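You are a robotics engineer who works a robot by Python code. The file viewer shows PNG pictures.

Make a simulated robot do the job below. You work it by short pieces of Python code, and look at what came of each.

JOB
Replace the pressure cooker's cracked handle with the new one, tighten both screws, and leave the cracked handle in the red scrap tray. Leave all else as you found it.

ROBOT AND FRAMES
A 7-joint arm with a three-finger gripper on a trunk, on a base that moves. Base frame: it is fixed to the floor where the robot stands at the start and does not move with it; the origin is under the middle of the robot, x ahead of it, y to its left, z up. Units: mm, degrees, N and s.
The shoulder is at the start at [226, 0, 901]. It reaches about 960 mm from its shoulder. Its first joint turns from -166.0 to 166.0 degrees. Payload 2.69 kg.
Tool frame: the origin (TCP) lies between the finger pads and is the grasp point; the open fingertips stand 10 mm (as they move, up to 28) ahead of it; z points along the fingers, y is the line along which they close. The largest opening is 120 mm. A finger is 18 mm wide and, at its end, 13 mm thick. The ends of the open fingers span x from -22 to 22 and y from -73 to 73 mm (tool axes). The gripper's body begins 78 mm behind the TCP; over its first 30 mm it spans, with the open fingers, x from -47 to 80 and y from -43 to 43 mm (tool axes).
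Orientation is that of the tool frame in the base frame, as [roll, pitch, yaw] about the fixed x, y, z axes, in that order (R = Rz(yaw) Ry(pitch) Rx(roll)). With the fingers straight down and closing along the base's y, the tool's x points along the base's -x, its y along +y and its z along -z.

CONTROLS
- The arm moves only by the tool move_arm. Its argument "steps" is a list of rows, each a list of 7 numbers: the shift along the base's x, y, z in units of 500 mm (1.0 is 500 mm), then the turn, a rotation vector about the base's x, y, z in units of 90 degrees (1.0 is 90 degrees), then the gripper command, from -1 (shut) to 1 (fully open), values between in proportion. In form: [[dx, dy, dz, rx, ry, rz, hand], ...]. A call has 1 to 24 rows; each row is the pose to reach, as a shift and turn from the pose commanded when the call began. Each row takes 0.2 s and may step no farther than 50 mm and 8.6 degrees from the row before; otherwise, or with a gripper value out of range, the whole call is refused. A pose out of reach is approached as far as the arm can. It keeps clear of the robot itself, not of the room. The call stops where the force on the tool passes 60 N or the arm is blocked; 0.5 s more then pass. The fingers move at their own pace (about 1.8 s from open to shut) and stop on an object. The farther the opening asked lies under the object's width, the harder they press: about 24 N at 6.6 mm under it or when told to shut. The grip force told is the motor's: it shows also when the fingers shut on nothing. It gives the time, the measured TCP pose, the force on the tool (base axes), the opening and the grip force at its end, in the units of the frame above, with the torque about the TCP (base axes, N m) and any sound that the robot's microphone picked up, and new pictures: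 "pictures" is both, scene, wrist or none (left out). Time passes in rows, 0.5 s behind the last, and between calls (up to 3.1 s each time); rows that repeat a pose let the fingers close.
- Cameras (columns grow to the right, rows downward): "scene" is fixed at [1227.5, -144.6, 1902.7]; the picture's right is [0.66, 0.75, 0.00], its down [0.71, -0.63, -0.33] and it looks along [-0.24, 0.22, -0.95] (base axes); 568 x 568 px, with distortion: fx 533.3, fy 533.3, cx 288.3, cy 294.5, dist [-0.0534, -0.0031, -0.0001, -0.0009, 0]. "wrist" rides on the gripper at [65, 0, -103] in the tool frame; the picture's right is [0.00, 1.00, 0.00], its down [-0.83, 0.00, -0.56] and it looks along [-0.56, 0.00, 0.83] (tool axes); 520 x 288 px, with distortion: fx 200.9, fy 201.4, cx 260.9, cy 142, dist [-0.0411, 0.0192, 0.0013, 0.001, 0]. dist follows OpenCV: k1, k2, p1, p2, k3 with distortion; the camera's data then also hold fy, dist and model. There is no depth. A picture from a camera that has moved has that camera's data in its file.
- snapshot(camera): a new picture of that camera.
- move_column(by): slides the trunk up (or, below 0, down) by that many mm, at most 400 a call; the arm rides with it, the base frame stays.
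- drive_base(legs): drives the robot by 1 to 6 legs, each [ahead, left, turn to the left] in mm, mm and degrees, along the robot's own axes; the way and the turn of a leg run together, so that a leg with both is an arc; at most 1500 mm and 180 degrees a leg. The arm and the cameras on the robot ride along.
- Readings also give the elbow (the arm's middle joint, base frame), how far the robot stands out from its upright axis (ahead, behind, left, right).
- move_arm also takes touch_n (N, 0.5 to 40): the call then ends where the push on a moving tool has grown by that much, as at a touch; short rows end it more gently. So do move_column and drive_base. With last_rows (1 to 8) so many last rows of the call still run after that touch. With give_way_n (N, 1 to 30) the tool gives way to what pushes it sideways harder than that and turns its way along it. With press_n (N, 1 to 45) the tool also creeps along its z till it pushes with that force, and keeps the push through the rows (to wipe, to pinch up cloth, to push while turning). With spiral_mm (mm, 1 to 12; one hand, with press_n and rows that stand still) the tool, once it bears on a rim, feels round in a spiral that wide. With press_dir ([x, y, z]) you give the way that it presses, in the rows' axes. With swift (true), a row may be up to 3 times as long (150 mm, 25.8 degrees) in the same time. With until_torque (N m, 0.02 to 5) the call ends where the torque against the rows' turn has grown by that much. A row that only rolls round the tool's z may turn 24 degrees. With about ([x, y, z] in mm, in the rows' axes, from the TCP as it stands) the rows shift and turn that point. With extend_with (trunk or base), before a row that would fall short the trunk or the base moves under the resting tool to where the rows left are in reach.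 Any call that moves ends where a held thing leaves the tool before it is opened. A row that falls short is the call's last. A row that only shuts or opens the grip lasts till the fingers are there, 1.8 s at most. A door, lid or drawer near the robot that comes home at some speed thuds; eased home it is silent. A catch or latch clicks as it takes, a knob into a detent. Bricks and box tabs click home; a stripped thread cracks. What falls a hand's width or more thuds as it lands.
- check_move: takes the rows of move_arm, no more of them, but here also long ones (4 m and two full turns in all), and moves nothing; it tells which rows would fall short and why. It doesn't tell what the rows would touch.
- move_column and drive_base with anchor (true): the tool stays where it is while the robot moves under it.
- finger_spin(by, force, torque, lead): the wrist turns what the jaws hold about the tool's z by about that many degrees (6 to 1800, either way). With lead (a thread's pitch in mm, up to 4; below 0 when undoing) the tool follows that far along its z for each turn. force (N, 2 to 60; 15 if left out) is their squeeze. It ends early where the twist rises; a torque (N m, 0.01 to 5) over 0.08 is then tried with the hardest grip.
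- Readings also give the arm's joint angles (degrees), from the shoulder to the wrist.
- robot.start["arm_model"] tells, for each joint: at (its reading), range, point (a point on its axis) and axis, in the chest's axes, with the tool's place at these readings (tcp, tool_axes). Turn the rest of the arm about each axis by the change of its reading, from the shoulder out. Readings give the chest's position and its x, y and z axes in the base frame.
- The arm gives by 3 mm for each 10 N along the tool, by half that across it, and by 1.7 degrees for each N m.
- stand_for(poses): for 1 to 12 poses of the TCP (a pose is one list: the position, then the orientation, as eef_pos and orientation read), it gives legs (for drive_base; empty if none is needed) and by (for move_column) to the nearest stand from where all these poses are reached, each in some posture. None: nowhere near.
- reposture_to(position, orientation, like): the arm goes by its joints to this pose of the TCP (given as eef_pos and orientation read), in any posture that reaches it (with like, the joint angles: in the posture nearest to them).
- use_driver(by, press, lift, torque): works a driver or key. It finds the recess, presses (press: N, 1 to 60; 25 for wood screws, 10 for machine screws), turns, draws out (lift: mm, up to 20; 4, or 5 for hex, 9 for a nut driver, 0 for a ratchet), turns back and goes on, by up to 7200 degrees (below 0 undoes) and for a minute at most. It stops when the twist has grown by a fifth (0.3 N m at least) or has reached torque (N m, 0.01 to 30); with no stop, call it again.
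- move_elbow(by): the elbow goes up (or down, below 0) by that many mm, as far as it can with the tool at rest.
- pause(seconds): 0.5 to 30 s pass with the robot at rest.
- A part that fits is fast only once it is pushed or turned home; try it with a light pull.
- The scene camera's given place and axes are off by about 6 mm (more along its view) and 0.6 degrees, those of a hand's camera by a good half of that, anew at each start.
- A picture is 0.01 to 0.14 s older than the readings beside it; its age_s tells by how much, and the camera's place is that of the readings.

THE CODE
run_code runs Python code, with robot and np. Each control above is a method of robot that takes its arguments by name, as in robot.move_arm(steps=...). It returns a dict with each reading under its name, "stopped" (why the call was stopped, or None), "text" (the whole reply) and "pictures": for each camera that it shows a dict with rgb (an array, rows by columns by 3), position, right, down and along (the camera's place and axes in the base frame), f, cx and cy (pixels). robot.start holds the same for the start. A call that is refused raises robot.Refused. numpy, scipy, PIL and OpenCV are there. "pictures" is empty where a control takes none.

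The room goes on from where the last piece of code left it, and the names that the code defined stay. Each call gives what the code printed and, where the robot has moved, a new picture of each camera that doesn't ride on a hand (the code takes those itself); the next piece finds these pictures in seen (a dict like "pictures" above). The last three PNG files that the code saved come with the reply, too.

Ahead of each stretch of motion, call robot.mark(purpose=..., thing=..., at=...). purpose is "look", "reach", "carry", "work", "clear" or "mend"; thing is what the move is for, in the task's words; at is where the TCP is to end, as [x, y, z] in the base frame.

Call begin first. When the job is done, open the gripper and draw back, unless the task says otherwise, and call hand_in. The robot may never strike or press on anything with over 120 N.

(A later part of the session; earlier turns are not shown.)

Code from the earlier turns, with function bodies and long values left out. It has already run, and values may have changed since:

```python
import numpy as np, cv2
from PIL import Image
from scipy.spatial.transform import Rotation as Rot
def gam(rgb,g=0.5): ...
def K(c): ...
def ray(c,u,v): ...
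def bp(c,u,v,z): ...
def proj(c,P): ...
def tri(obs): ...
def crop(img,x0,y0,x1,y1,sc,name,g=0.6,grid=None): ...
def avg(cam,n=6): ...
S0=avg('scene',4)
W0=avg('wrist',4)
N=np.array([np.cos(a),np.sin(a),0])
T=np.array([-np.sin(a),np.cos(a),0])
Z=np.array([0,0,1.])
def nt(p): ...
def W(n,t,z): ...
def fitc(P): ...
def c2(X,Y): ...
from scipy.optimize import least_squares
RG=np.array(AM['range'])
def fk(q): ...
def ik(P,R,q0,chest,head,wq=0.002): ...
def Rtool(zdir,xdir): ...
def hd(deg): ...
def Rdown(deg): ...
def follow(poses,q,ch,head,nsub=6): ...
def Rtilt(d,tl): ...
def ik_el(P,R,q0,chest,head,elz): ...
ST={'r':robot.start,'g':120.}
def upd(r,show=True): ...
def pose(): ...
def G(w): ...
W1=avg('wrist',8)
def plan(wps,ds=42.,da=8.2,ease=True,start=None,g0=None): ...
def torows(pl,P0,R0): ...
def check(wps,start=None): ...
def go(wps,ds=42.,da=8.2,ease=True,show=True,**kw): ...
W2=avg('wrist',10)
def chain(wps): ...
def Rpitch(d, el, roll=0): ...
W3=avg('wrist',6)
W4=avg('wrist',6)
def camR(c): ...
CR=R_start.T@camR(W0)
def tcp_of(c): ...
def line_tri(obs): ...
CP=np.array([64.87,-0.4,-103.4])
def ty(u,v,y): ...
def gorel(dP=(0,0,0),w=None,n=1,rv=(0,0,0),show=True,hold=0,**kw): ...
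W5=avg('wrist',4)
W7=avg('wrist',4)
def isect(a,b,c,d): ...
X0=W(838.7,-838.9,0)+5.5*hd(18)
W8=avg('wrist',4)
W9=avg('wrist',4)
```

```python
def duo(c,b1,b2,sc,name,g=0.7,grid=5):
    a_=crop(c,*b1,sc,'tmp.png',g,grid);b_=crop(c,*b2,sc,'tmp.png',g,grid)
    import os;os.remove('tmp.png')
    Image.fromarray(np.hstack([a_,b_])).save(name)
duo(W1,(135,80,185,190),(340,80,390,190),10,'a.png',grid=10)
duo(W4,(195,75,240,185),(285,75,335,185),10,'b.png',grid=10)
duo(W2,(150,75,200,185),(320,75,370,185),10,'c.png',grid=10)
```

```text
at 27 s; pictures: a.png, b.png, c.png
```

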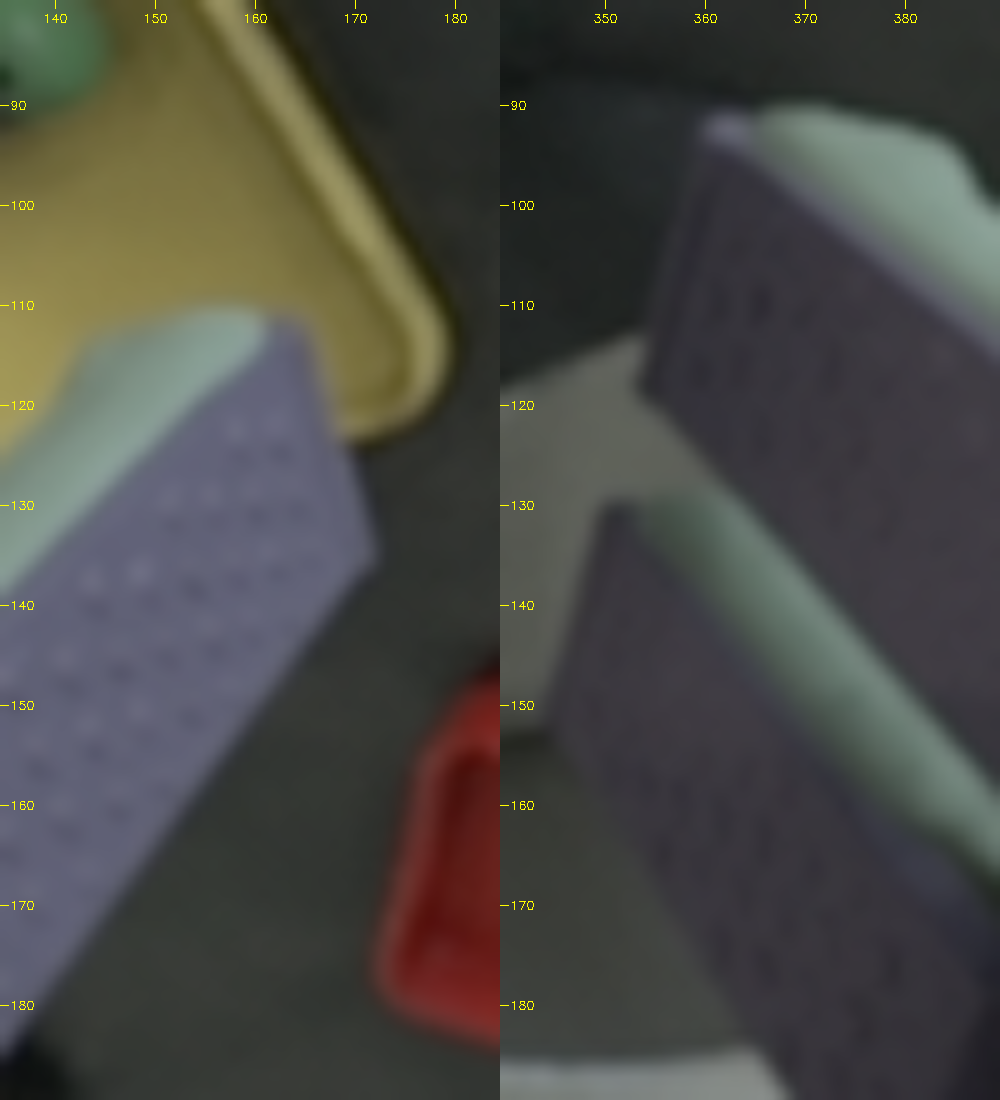

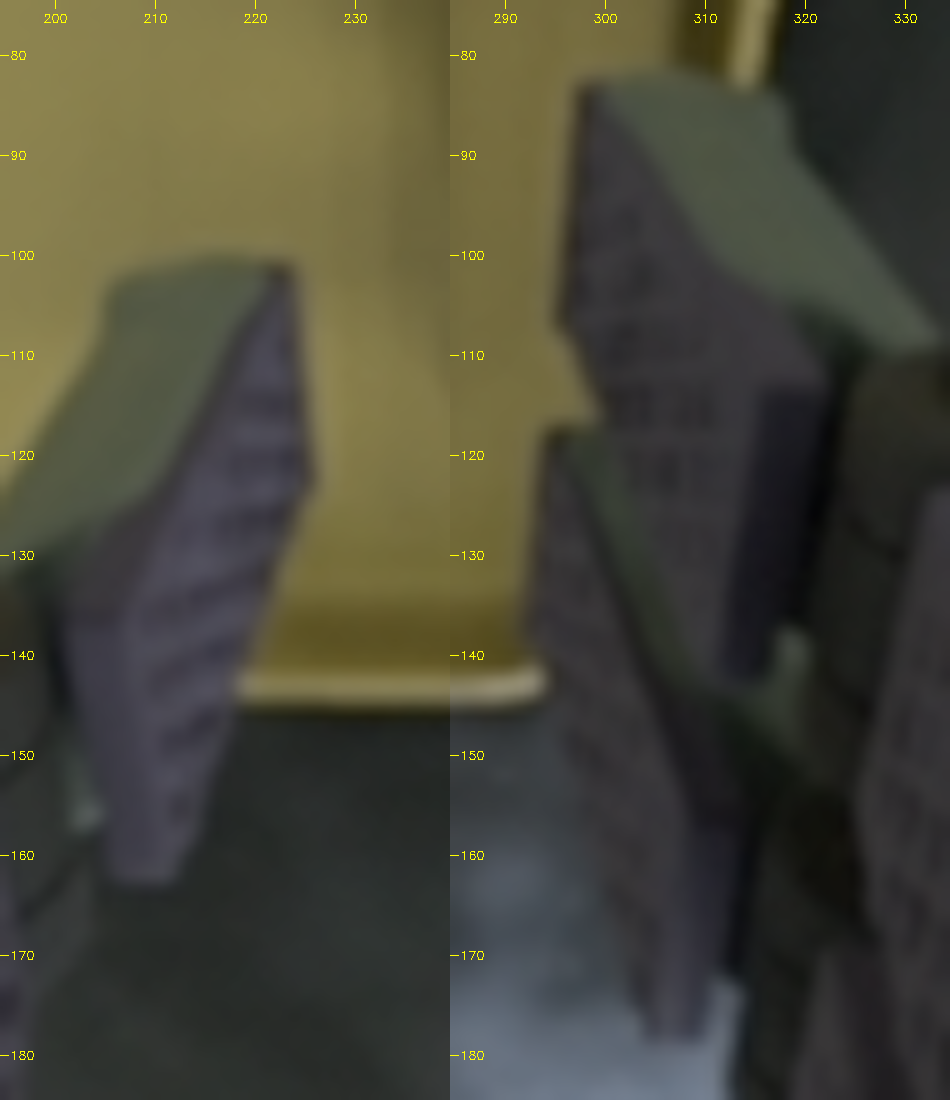

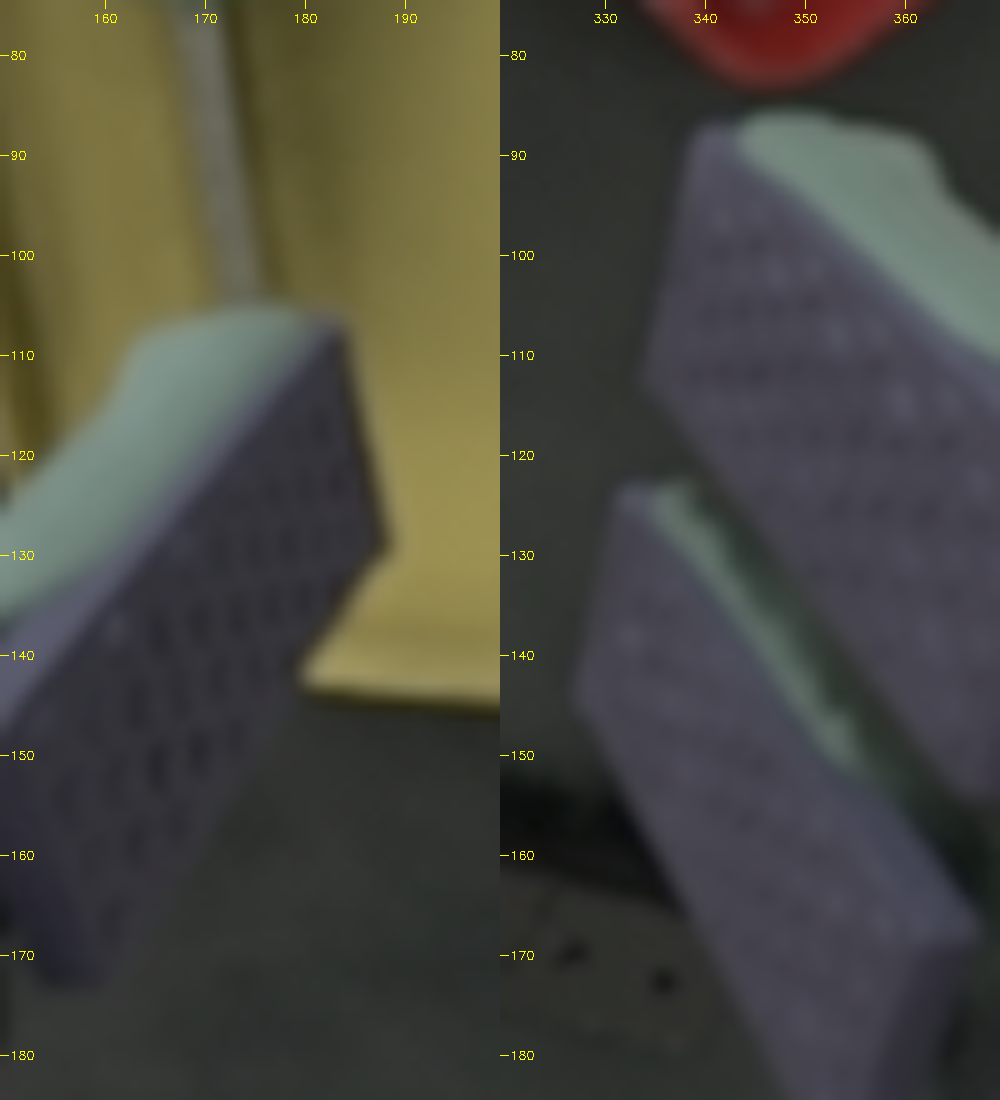

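```python
A0=W(843.1,-839.5,889);dD=18.2;tl=13.6
def axes(d,tl):
    e=np.radians(tl);return hd(d)*np.cos(e)-Z*np.sin(e),hd(d)*np.sin(e)+Z*np.cos(e)
def Fp(s,h,el,roll=0,w=None):
    u,up=axes(dD,tl);R=Rpitch(dD,el,roll);return (A0+u*s+up*h-R[:,2]*26,R,w)
print(chain([Fp(-10,10,80),Fp(-25,12,50,-4),Fp(-30,5,tl,-8),Fp(7,0,tl,-8)]))
robot.mark(purpose='reach',thing='screwdriver',at=list(Fp(7,0,tl,-8)[0]))
go([Fp(-8,10,85,0,48),Fp(-25,14,52,-4,50)])
W10=avg('wrist',4);crop(W10,0,0,520,288,2.6,'a.png',0.6,20)
```

```text
every row is in reach
t 29.2 stop None P [ 807.4 -852.5  929.3] z [ 0.59   0.19  -0.784] x [0.721 0.313 0.618] F [0.3 0.  0.8] M [ 0.04  0.   -0.01] w 49.8 0.1 q [84.8, 84.9, -74.5, 117.9, -84.2, 68.0, -9.0] el [ 326.  -945.2 1012.2]
   extra {"joints allow a turn about the tool's z of": [180.0, -160.0]}
at 29 s; pictures: scene, a.png
```

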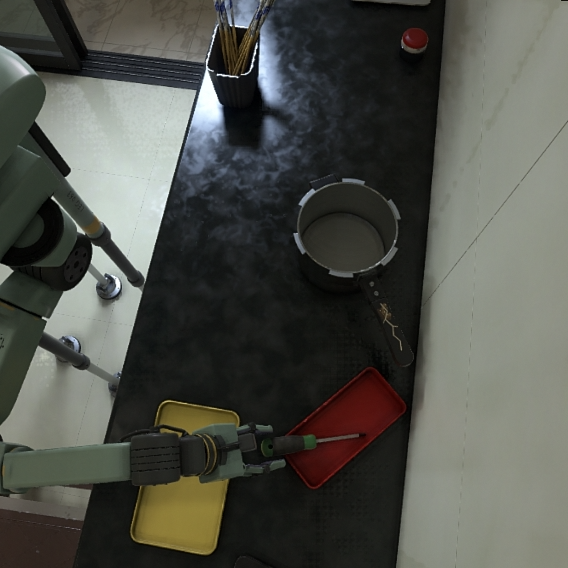

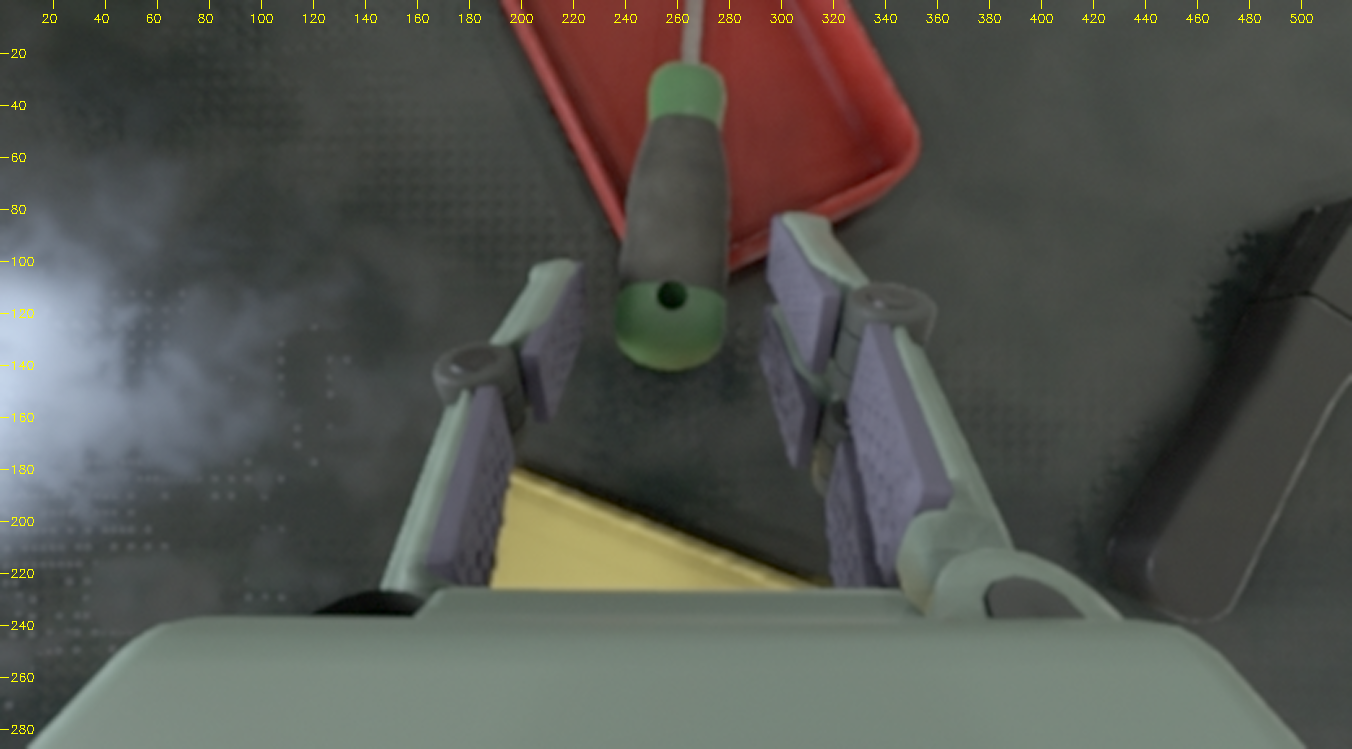

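```python
def predict(wps):
    r=ST['r'];ch=np.array(r['chest position']);h=r['robot x, y, heading'][2]
    q=np.array(r['joint angles'],float)
    for P,R,_ in plan(wps):
        # damped least-norm steps
        for it in range(6):
            Rc=Rot.from_euler('z',h,degrees=True).as_matrix()
            p,Rq,pts=fk(q);e=np.r_[Rc.T@(P-ch)-p,Rot.from_matrix((Rc.T@R)@Rq.T).as_rotvec()*300]
            J=np.zeros((6,7))
            for j in range(7):
                dq=np.zeros(7);dq[j]=.01;p2,R2,_=fk(q+dq);J[:,j]=np.r_[p2-p,Rot.from_matrix(R2@Rq.T).as_rotvec()*300]/.01
            q=np.clip(q+np.linalg.lstsq(J,e,rcond=1e-4)[0],RG[:,0],RG[:,1])
        pts=fk(q)[2]@Rc.T+ch
        print(np.round(q),'el',nt(pts[3]),'wr',nt(pts[5]))
predict([Fp(-32,6,tl,-8)])
```

```text
[ 87.  82. -75. 120. -85.  65. -11.] el [ 310.8 -939.4  992.8] wr [ 654.1 -901.4 1100.5]
[ 91.  76. -75. 122. -87.  60. -15.] el [ 288.9 -927.9  955.2] wr [ 630.1 -908.6 1073.7]
[ 95.  69. -77. 124. -88.  56. -21.] el [ 271.3 -910.8  915.6] wr [ 609.3 -915.1 1044.3]
[ 98.  63. -78. 125. -87.  52. -28.] el [ 258.9 -888.5  875.4] wr [ 592.  -921.  1012.6]
[102.  56. -80. 125. -84.  49. -37.] el [ 252.6 -861.3  835.9] wr [ 578.4 -926.1  979.2]
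[103.  52. -81. 124. -83.  48. -41.] el [ 252.2 -847.7  818.5] wr [ 573.5 -928.1  963.8]
at 29 s; pictures: none, as the robot has not moved
```

```python
go([Fp(-32,7,tl+1,-8,50)])
W11=avg('wrist',6);crop(W11,0,0,520,288,2.6,'a.png',0.6,20)
crop(W11,200,20,340,180,7,'b.png',0.7,10)
```

```text
t 30.7 stop None P [ 791.3 -855.6  909. ] z [ 0.916  0.307 -0.258] x [0.201 0.206 0.958] F [ 0.3  0.1 -0.3] M [-0.01  0.02 -0.02] w 49.8 0.1 q [102.9, 53.5, -80.6, 124.3, -83.1, 48.4, -39.4] el [ 252.1 -850.7  826.2]
   extra {"joints allow a turn about the tool's z of": [320.0, -130.0]}
at 31 s; pictures: scene, a.png, b.png
```

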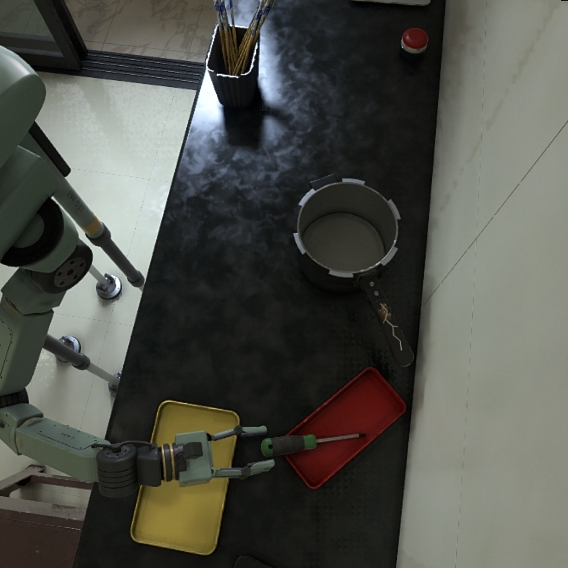

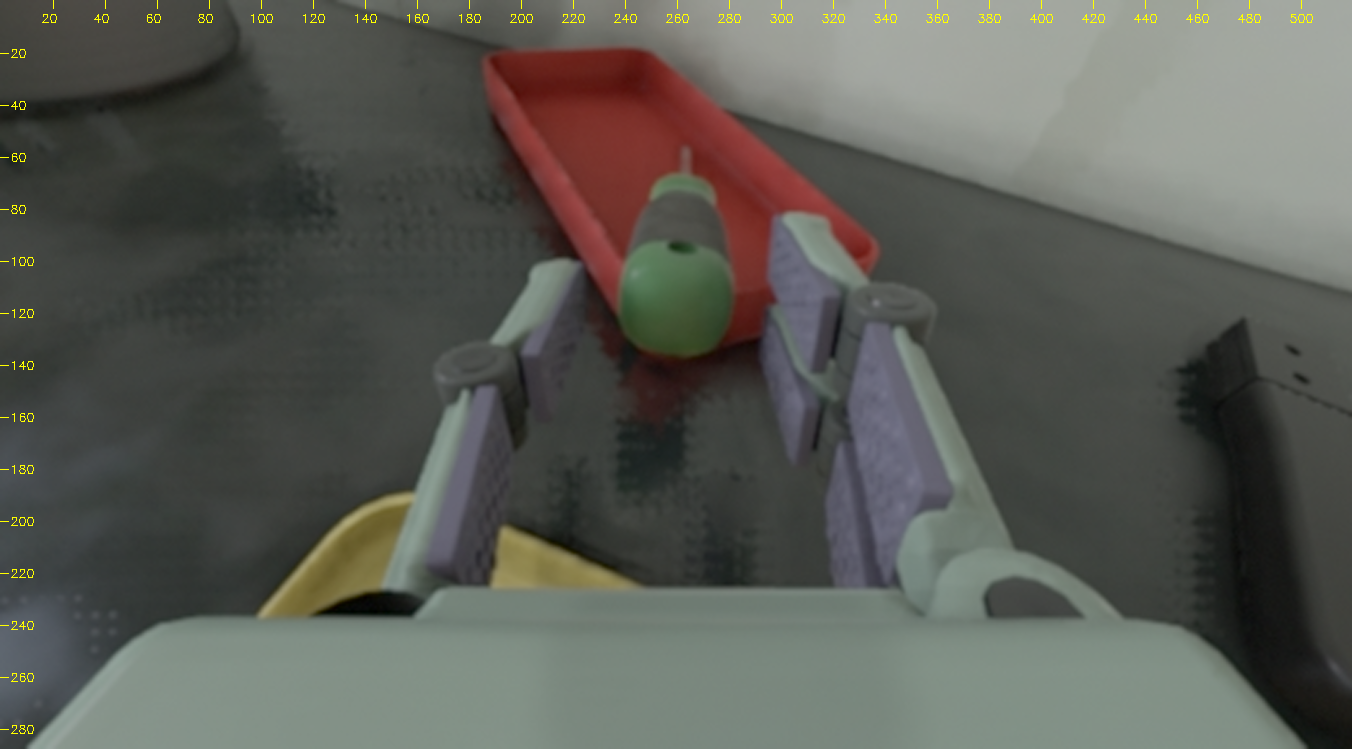

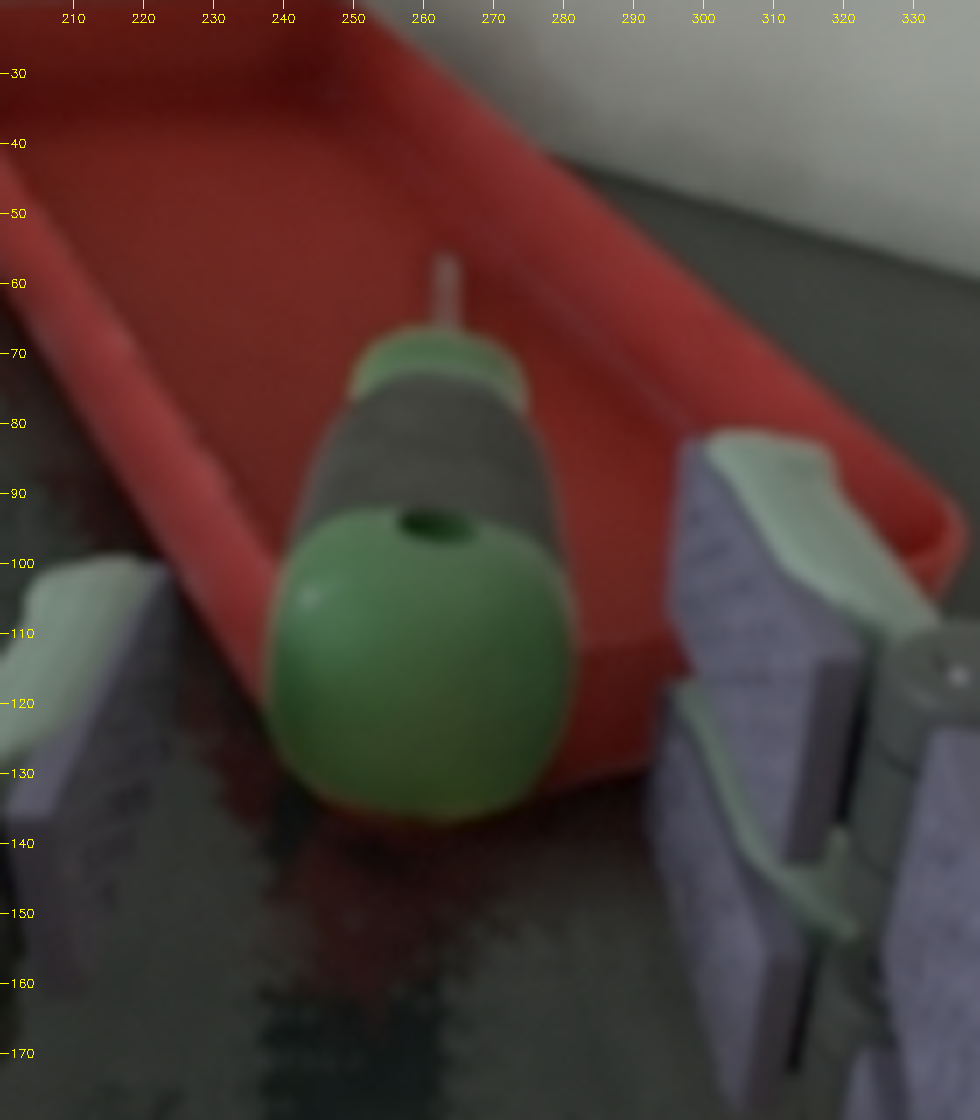

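```python
def blob(c,u,v,r=6,dark=True,ch=None):
    im=np.asarray(c['rgb'],float);im=im.mean(2) if ch is None else im[...,ch]
    for _ in range(3):
        x0,y0=int(round(u))-r,int(round(v))-r;p=im[y0:y0+2*r+1,x0:x0+2*r+1]
        if dark: p=-p
        th=(p.max()+np.median(np.r_[p[0],p[-1],p[:,0],p[:,-1]]))/2
        w_=np.clip(p-th,0,None);yy,xx=np.mgrid[:2*r+1,:2*r+1]
        u,v=x0+(w_*xx).sum()/w_.sum(),y0+(w_*yy).sum()/w_.sum()
    return round(u,2),round(v,2)
print(blob(W9,260.3,163.3,7,ch=1),blob(W10,258,113,7,ch=1))
FING=[(0,119.9,[(9,-1,164.7,110.8),(-9,-1,172.4,135.5),(22,1,359.7,90.7),(4,1,353,118.7),(-4,1,349.4,129.3),(-22,1,344.3,152.7)]),
      (1,100.5,[(9,-1,184,105.6),(-9,-1,188.6,129.8),(22,1,338.7,86.7),(4,1,333.3,113),(-4,1,331,122.7),(-22,1,326.6,145)]),
      (2,49.4,[(9,-1,224,100.3),(-9,-1,226.2,123),(22,1,297,82.2),(4,1,295,107.3),(-4,1,293.7,116.8),(-22,1,291.6,139)])]
OBS={'hole0':[(W1,133.8,87),(W2,154.3,4.5),(W3,222.6,114.6),(W4,261.1,119.8),(W5,258.6,167.3)],
     'hole1':[(W9,260.3,163.3),(W10,258,113),(W11,262,94.6)],
     'nh1':[(W2,326.7,169.9),(W11,500,144.7)],'nh2':[(W2,335.9,172.6),(W11,496.5,133.9)]}
CAL=np.zeros(6)
def tcam(cal):
    Rm=Rot.from_rotvec(np.radians(cal[3:])).as_matrix()@CR
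    d=dict(W0);d.update(position=CP+cal[:3],right=Rm[:,0],down=Rm[:,1],along=Rm[:,2]);return d
def fix(c,cal=None,dp=np.zeros(6)):
    cal=CAL if cal is None else cal
    P,R=tcp_of(c);P=P+dp[:3];R=Rot.from_rotvec(np.radians(dp[3:])).as_matrix()@R
    t=tcam(cal);d=dict(c);d.update(position=P+R@t['position'],right=R@t['right'],down=R@t['down'],along=R@t['along']);return d
def calibrate(OBS):
    names=list(OBS);cams=[]
    for o in OBS.values():
        for c,_,_ in o:
            if not any(c is k for k in cams): cams.append(c)
    idx=lambda c:[i for i,k in enumerate(cams) if k is c][0]
    x0=np.r_[np.zeros(6),10,17,26,0,0,np.concatenate([tri(OBS[n])[0] for n in names]),np.zeros(6*len(cams))]
    def f(x):
        cal=x[:6];zt=x[6:9];ins,hw=x[9:11];pts=x[11:11+3*len(names)].reshape(-1,3);dp=x[11+3*len(names):].reshape(-1,6)
        r=[cal[:3]/2.5,cal[3:]/.3,[(zt[0]-10)/.7,ins/.7,hw/.5],(dp[:,:3]/.6).ravel(),(dp[:,3:]/.12).ravel()]
        t=tcam(cal)
        for i,w_,L in FING:
            for xx,sg,u,v in L:
                x_=xx+hw*(1 if xx in (9,22,-4) else -1)
                r.append((proj(t,[x_,sg*(w_/2+ins),zt[i]])-[u,v])/.5)
        fc=[fix(c,cal,dp[i]) for i,c in enumerate(cams)]
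        for n,P in zip(names,pts):
            for c,u,v in OBS[n]: r.append((proj(fc[idx(c)],P)-[u,v])/.5)
        return np.concatenate([np.ravel(a_) for a_ in r])
    s=least_squares(f,x0,x_scale=1.)
    sd=np.sqrt(np.diag(np.linalg.inv(s.jac.T@s.jac)))
    print('cal',np.round(s.x[:11],2),'sd',np.round(sd[:11],2),'cost',round(s.cost,1),len(s.fun)-len(x0))
    out={}
    for i,n in enumerate(names): out[n]=s.x[11+3*i:14+3*i];print(n,nt(out[n]),np.round(sd[11+3*i:14+3*i],1))
    return s.x[:6],out
CAL,PTS=calibrate(OBS)
```

```text
(np.float64(260.45), np.float64(163.08)) (np.float64(257.45), np.float64(113.55))
cal [-2.33  1.45 -2.39  0.12  0.29  0.17 10.19 18.83 27.62  0.27  0.25] sd [0.48 0.36 0.77 0.12 0.16 0.09 0.66 0.74 0.81 0.21 0.1 ] cost 17.3 46
hole0 [ 642.5 -831.8  882.6] [0.6 0.5 1.3]
hole1 [ 821.4 -846.5  915. ] [0.5 0.6 0.6]
nh1 [  927.9 -1079.9   873.5] [3.2 1.1 1.9]
nh2 [  948.6 -1085.3   873. ] [3.5 1.1 2. ]
at 31 s; pictures: none, as the robot has not moved
```

```python
f9,f10,f11=fix(W9),fix(W10),fix(W11)
H1=PTS['hole1']
def at_depth(c,u,v,P,nrm):
    d=ray(c,u,v);p=np.array(c['position']);return p+d*((P-p)@nrm)/(d@nrm)
u,up=axes(dD,tl)
a_=at_depth(f11,237.4,117,H1,u);b_=at_depth(f11,281.7,111,H1,u);print('width',np.linalg.norm(a_-b_),'mid',nt((a_+b_)/2),(H1-(a_+b_)/2)@up)
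a_=at_depth(f11,261,92.3,H1+u*3,u);b_=at_depth(f11,261,137,H1-u*8,u);print('top/bot',(a_-H1)@up,(b_-H1)@up)
f3=fix(W3);print('tip0',nt(bp(f3,360,108.3,857)),'butt0',nt(bp(f3,213,112,868)),'neck',nt(bp(f3,289.5,110,863)))
Ah=H1-up*15.3
d=ray(f11,263.3,56.3);p=np.array(f11['position'])
for L in (186,189,192):
    b=d@(p-Ah);s=-b+np.sqrt(b*b-((p-Ah)@(p-Ah)-L*L));tip=p+d*s;v=(tip-Ah)/L
    print(L,nt(tip),'tilt',np.degrees(np.arcsin(-v[2])),'dir',np.degrees(np.arctan2(v@T,v@N)))
for c,pts in [(f9,[(260.3,158),(263.3,60),(264.5,5)]),(f10,[(257.5,122),(263.6,40),(266.3,3)]),(f11,[(259.6,114),(262.3,76),(263.3,58)])]:
    print([np.round([(at_depth(c,*q_,Ah,up)-Ah)@u,(at_depth(c,*q_,Ah,up)-Ah)@np.cross(u,up)],1) for q_ in pts])
P,R=tcp_of(W11);print(nt(P),nt(pose()[0]),'axis pt in tool',R.T@(Ah-P),'tip',R.T@(tip-P))
```

```text
width 33.07656905798211 mid [ 818.1 -848.   900.2] 15.205085612982467
top/bot 0.34582365048356045 -29.85545159578684
tip0 [  639.9 -1021.1   857. ] butt0 [ 639.3 -816.6  868. ] neck [ 639.7 -920.8  863. ]
186 [ 991.2 -793.8  858.9] tilt 12.801338940149924 dir 17.245923242063682
189 [ 993.9 -793.   857.6] tilt 12.998981105187209 dir 17.23382029133024
192 [ 996.5 -792.3  856.3] tilt 13.190307004694104 dir 17.222085722267824
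[array([-6.1, -0.1]), array([63. ,  1.7]), array([90.4,  2.1])]
[array([ 0.2, -0.1]), array([79.9,  1.2]), array([126.4,   1.9])]
[array([0.3, 0.7]), array([94.9,  2.3]), array([186.8,   3.4])]
[ 792.2 -856.7  909.5] [ 791.3 -855.6  909. ] axis pt in tool [-1.96772496 -0.70952373 28.88456727] tip [  3.36636494   4.19351915 220.74781976]
at 31 s; pictures: none, as the robot has not moved
```

```python
dD=17.25;tl=13.0;u,up=axes(dD,tl);rt=np.cross(u,up)
f7,f8=fix(W7),fix(W8)
for z in (874,876,878):
    print(z,[np.round([(p-Ah)@u,(p-Ah)@rt,(p-Ah)@up],1) for p in [bp(f11,283,111.8,z),bp(f11,296,109.8,z),bp(f8,315,95,z),bp(f8,380,64,z),bp(f7,288,78.5,z),bp(f10,281,104,z),bp(f10,294,98.5,z)]])
R=Rpitch(dD,tl,-6);P=Ah+6*u
for x_,y_ in [(-47,-43),(-47,0),(-47,43)]:
    print(nt(P+R@[x_,y_,-78]),nt(P+R@[x_,y_,-108]))
```

```text
874 [array([ 43.7,  24.4, -16.7]), array([ 49.4,  37.6, -15.4]), array([ 38.6,  39.1, -17.9]), array([ 62. ,  77.6, -12.5]), array([ 35.9,  20.3, -18.5]), array([ 28.3,  20.1, -20.2]), array([ 34.3,  31.6, -18.8])]
876 [array([ 40.8,  23.9, -15.3]), array([ 46.5,  36.9, -14. ]), array([ 39.2,  38.5, -15.7]), array([ 62.3,  76.3, -10.3]), array([ 36.4,  20. , -16.3]), array([ 27.3,  19.9, -18.4]), array([ 33.2,  31.2, -17. ])]
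878 [array([ 37.9,  23.4, -13.9]), array([ 43.5,  36.3, -12.6]), array([ 39.9,  37.8, -13.5]), array([62.5, 75.1, -8.2]), array([ 37. ,  19.7, -14.1]), array([ 26.3,  19.6, -16.6]), array([ 32.1,  30.8, -15.2])]
[ 728.8 -835.7  866.4] [ 700.8 -844.3  873.1]
[ 742.4 -876.2  870.7] [ 714.5 -884.9  877.5]
[ 756.  -916.8  875.1] [ 728.1 -925.4  881.9]
at 31 s; pictures: none, as the robot has not moved
```

```python
Pa,Ra_=tcp_of(W11);ST['r']=dict(ST['r']);ST['r']['eef_pos']=list((Pa+pose()[0])/2)
Rg=Rpitch(dD,14.6,-8);Pg=Ah+17*u+5*up
go([(Pg-Rg[:,2]*24,Rg,44)],ds=14,show=True)
go([(Pg,Rg,44)],ds=5,touch_n=2.5,ease=False)
W12=avg('wrist',6);crop(W12,0,0,520,288,2.6,'a.png',0.6,20)
P,R=tcp_of(W12);print('axis pt in tool',R.T@(Ah-P),'tip',R.T@(Ah+189.5*u-P))
```

```text
t 31.8 stop None P [ 811.2 -848.1  906.8] z [ 0.924  0.289 -0.253] x [0.196 0.21  0.958] F [ 0.   0.5 -0.1] M [ 0.    0.02 -0.01] w 44.1 0.0 q [100.1, 53.8, -81.3, 124.1, -87.3, 45.7, -36.4] el [ 269.7 -860.3  828. ]
   extra {"joints allow a turn about the tool's z of": [210.0, -130.0]}
t 33.2 stop None P [ 835.4 -843.   901.6] z [ 0.926  0.281 -0.253] x [0.199 0.208 0.958] F [-1.4 -0.   0.6] M [ 0.   -0.08 -0.02] w 44.1 0.5 q [96.1, 54.1, -81.7, 122.6, -91.2, 43.2, -33.4] el [ 282.5 -864.3  831.9]
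   extra {"joints allow a turn about the tool's z of": [200.0, -130.0]}
axis pt in tool [ -5.77792098  -3.07106692 -16.62812832] tip [ -0.33673169  -3.57776362 172.79306035]
at 33 s; pictures: scene, a.png
```

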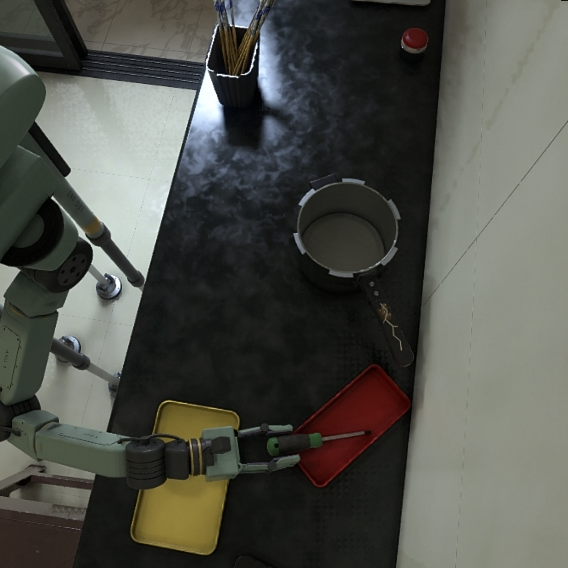

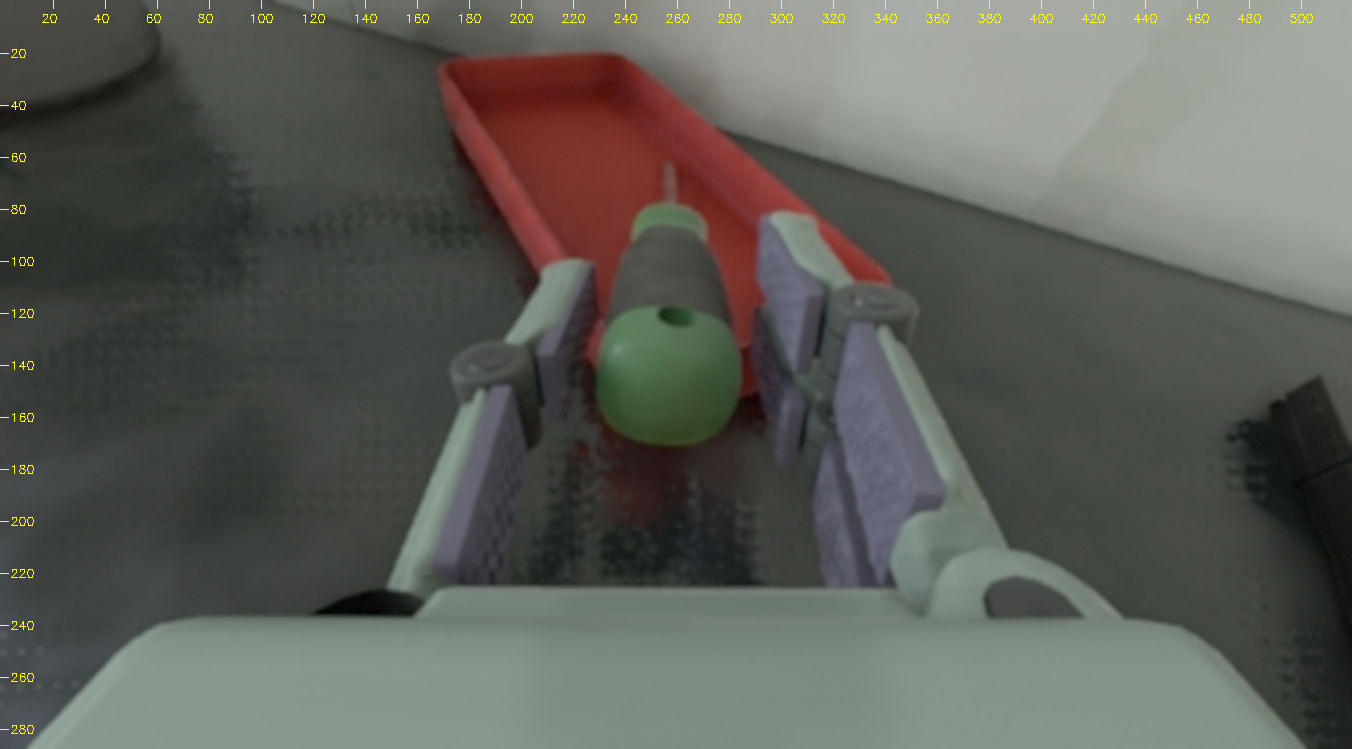

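```python
crop(W12,210,40,320,185,8,'a.png',0.7,10)
S1=seen['scene']
for nm,a_,b_ in [('r3',(406,407),(411,405.5)),('r2',(313,489),(318,487))]: print(nm,nt(bp(S0,*a_,875)),nt(bp(S1,*b_,875)))
TCm=tcam(CAL)
def tz(u_,v_,z): 
    d=ray(TCm,u_,v_);p=TCm['position'];return np.round(p+d*(z-p[2])/d[2],1)
for z in (-16,-12,-8,-4): print(z,tz(229,147,z),tz(284.5,143,z),'hole',tz(259.2,121.2,z),'tip',tz(257,62.5,z+189.5))
crop(S1,250,350,430,500,6,'b.png',0.6,20)
```

```text
r3 [1064.1 -722.   875. ] [1073.3 -717.7  875. ]
r2 [ 910.8 -897.1  875. ] [ 919.3 -892.2  875. ]
-16 [ -0.2 -16.4 -16. ] [  2.5  13.7 -16. ] hole [ 15.6   0.1 -16. ] tip [  4.1  -4.6 173.5]
-12 [ -3.  -17.2 -12. ] [ -0.2  14.3 -12. ] hole [ 13.5   0.1 -12. ] tip [  3.3  -4.6 177.5]
-8 [ -5.8 -18.   -8. ] [-2.8 14.8 -8. ] hole [11.4  0.  -8. ] tip [  2.5  -4.7 181.5]
-4 [ -8.6 -18.7  -4. ] [-5.5 15.4 -4. ] hole [ 9.3 -0.  -4. ] tip [  1.6  -4.8 185.5]
at 33 s; pictures: a.png, b.png
```

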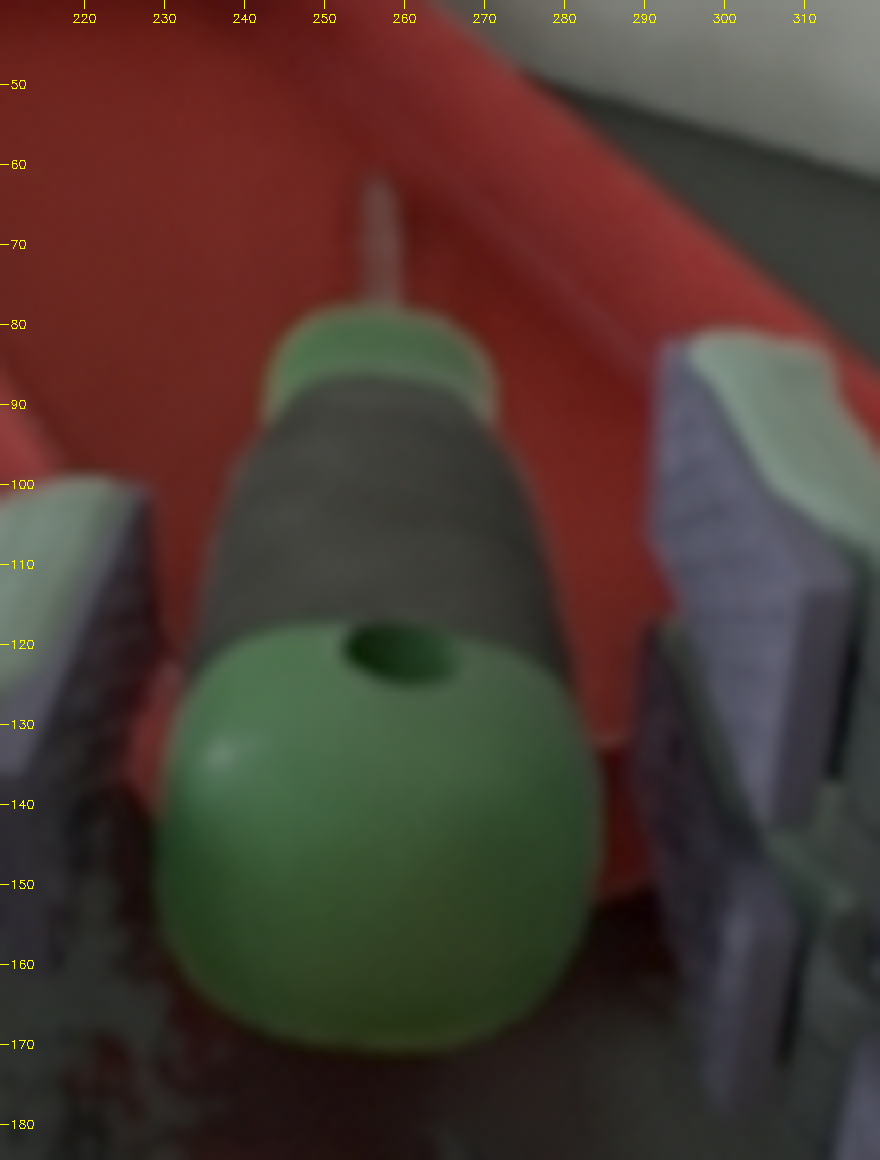

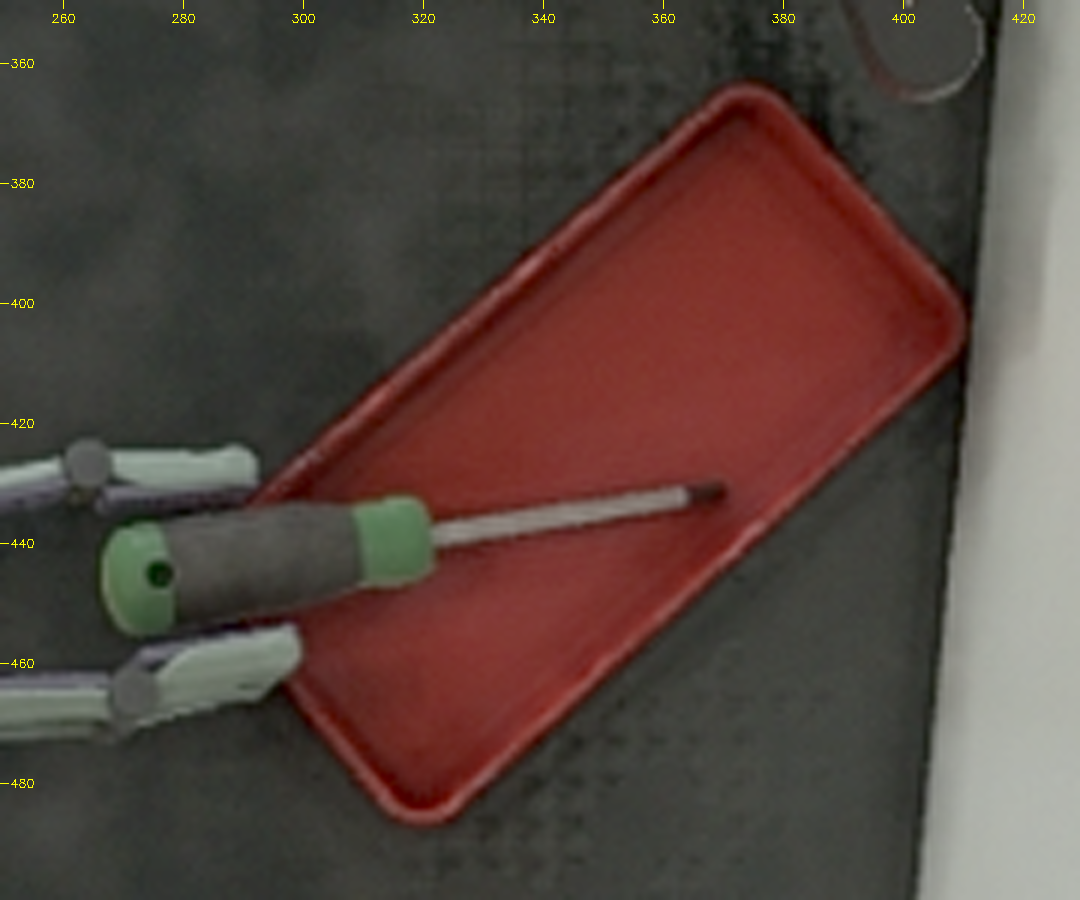

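```python
P,R=pose()
gorel(R@np.array([0,-1.5,-2.2]),w=38,n=1,show=False)
gorel(w=0,n=1,hold=1)
W13=avg('wrist',6);crop(W13,210,40,320,185,8,'a.png',0.7,10)
DRV_REST=pose()
```

```text
t 35.0 stop None P [ 832.7 -841.8  902.8] z [ 0.926  0.28  -0.254] x [0.199 0.21  0.957] F [ 0.7 -0.1  0.7] M [-0.01 -0.01 -0.04] w 33.2 23.2 q [96.6, 54.1, -81.8, 123.1, -91.3, 43.3, -33.3] el [ 280.8 -866.9  827.9]
   extra {'mean force': [0.87, -0.26, 0.58], "joints allow a turn about the tool's z of": [200.0, -130.0]}
at 35 s; pictures: scene, a.png
```

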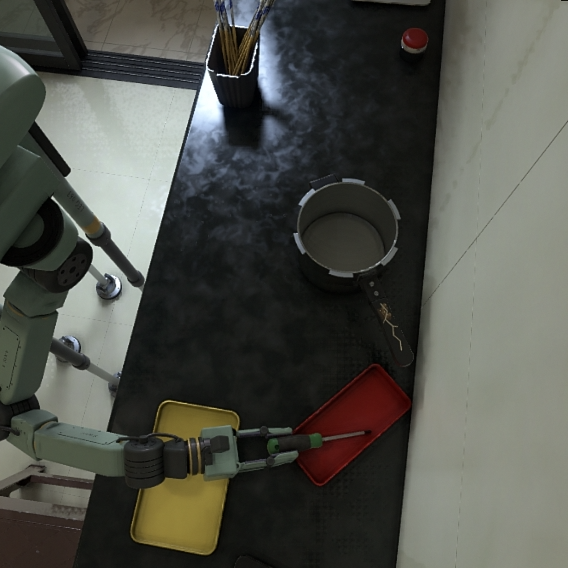

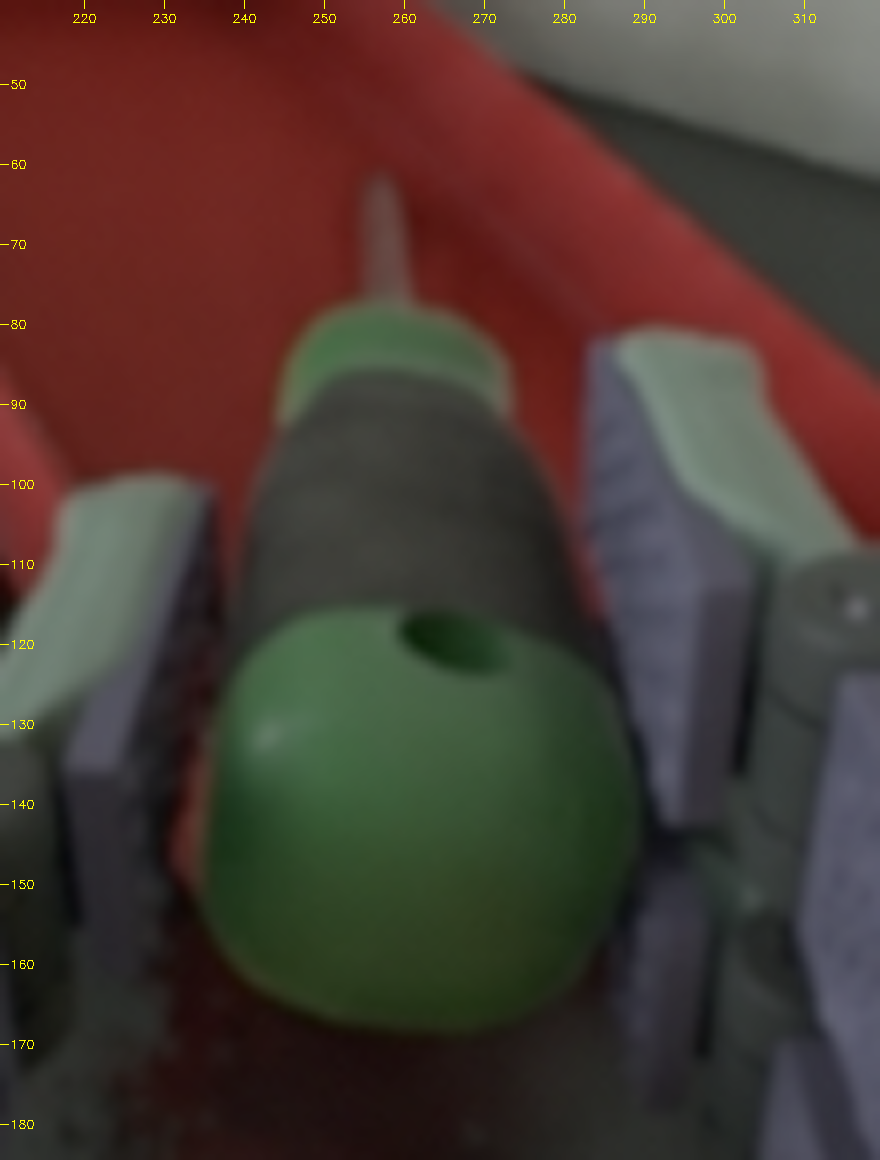

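```python
print('wall',nt(bp(f11,290,45.5,850)),nt(bp(f11,400,77,850)),nt(bp(fix(W1),280,188.5,850)))
print('screws',nt(bp(fix(W1),312.3,181.5,967)),nt(bp(fix(W1),305.7,186.3,967)))
P,R=pose()
wps=[(P+Z*35-hd(17)*6,Rpitch(17,16,-7),None),(W(808,-848,1015),Rpitch(19,30,-4),None),(W(820,-790,1115),Rpitch(35,66),None),(W(880,-680,1160),Rpitch(60,88),None),(W(935,-590,1163),Rpitch(75,90),None)]
print(chain(wps));predict(wps)
```

```text
wall [1078.9 -815.   850. ] [ 1082.6 -1010.5   850. ] [1072.7 -629.9  850. ]
screws [ 953.8 -527.6  967. ] [ 964.  -545.2  967. ]
every row is in reach
[ 95.  57. -79. 124. -91.  44. -29.] el [ 282.1 -877.7  842.7] wr [ 612.4 -908.9  986.9]
[ 93.  64. -73. 124. -88.  49. -22.] el [ 284.8 -903.   886.5] wr [ 610.5 -912.  1043.6]
[ 91.  73. -68. 122. -82.  56. -16.] el [ 290.7 -924.4  939.9] wr [ 611.8 -915.  1106.1]
[ 87.  81. -63. 119. -77.  62. -14.] el [ 305.1 -938.1  992. ] wr [ 623.3 -912.8 1162. ]
[ 84.  88. -61. 114. -72.  69. -13.] el [ 326.3 -944.5 1038.4] wr [ 642.5 -905.1 1209.5]
[ 80.  95. -60. 110. -67.  76. -13.] el [ 352.3 -944.3 1081.3] wr [ 667.2 -892.1 1251.6]
[ 75. 101. -59. 104. -64.  82. -13.] el [ 381.9 -938.1 1120. ] wr [ 695.9 -874.8 1288. ]
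[ 70. 107. -61.  99. -61.  89. -14.] el [ 413.7 -926.3 1154. ] wr [ 727.6 -854.3 1318.7]
[ 65. 111. -62.  93. -59.  94. -17.] el [ 444.  -911.8 1178.9] wr [ 756.3 -830.8 1342.5]
[ 58. 115. -64.  89. -58.  99. -20.] el [ 476.7 -893.3 1199.5] wr [ 785.7 -799.8 1362.7]
[ 51. 118. -66.  83. -58. 104. -24.] el [ 512.4 -868.6 1217.7] wr [ 817.9 -762.2 1379.4]
[ 43. 121. -70.  77. -59. 108. -28.] el [ 548.6 -838.1 1231.5] wr [ 851.2 -720.4 1391. ]
[ 34. 123. -74.  72. -60. 112. -33.] el [ 581.7 -806.2 1238.3] wr [ 881.1 -678.3 1395.8]
[ 27. 123. -76.  67. -62. 113. -37.] el [ 608.2 -778.3 1238.4] wr [ 903.1 -642.  1397.5]
[ 19. 123. -79.  61. -64. 114. -41.] el [ 633.  -745.8 1237. ] wr [ 925.1 -606.1 1398.3]
[ 16. 123. -80.  58. -65. 114. -44.] el [ 643.4 -729.4 1235.9] wr [ 935.  -590.  1398.4]
at 35 s; pictures: scene
```

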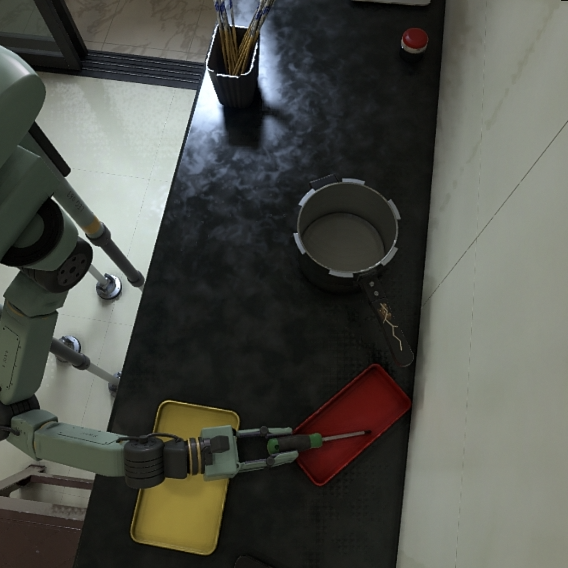

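```python
robot.mark(purpose='carry',thing='screwdriver',at=list(W(964,-545,1158)))
ST['g']=0
go(wps)
W14=avg('wrist',6);crop(W14,0,0,520,288,2.6,'a.png',0.6,20)
crop(W14,215,0,355,110,9,'b.png',0.6,10)
```

```text
t 38.7 stop None P [ 935.8 -591.2 1161.6] z [-0.003  0.003 -1.   ] x [0.262 0.965 0.002] F [-0.1  1.  -1.2] M [ 0.02 -0.02  0.01] w 33.2 23.7 q [15.5, 122.6, -79.6, 57.6, -65.6, 114.8, -43.7] el [ 646.2 -726.5 1233.4]
   extra {"joints allow a turn about the tool's z of": [210.0, -120.0]}
at 39 s; pictures: scene, a.png, b.png
```

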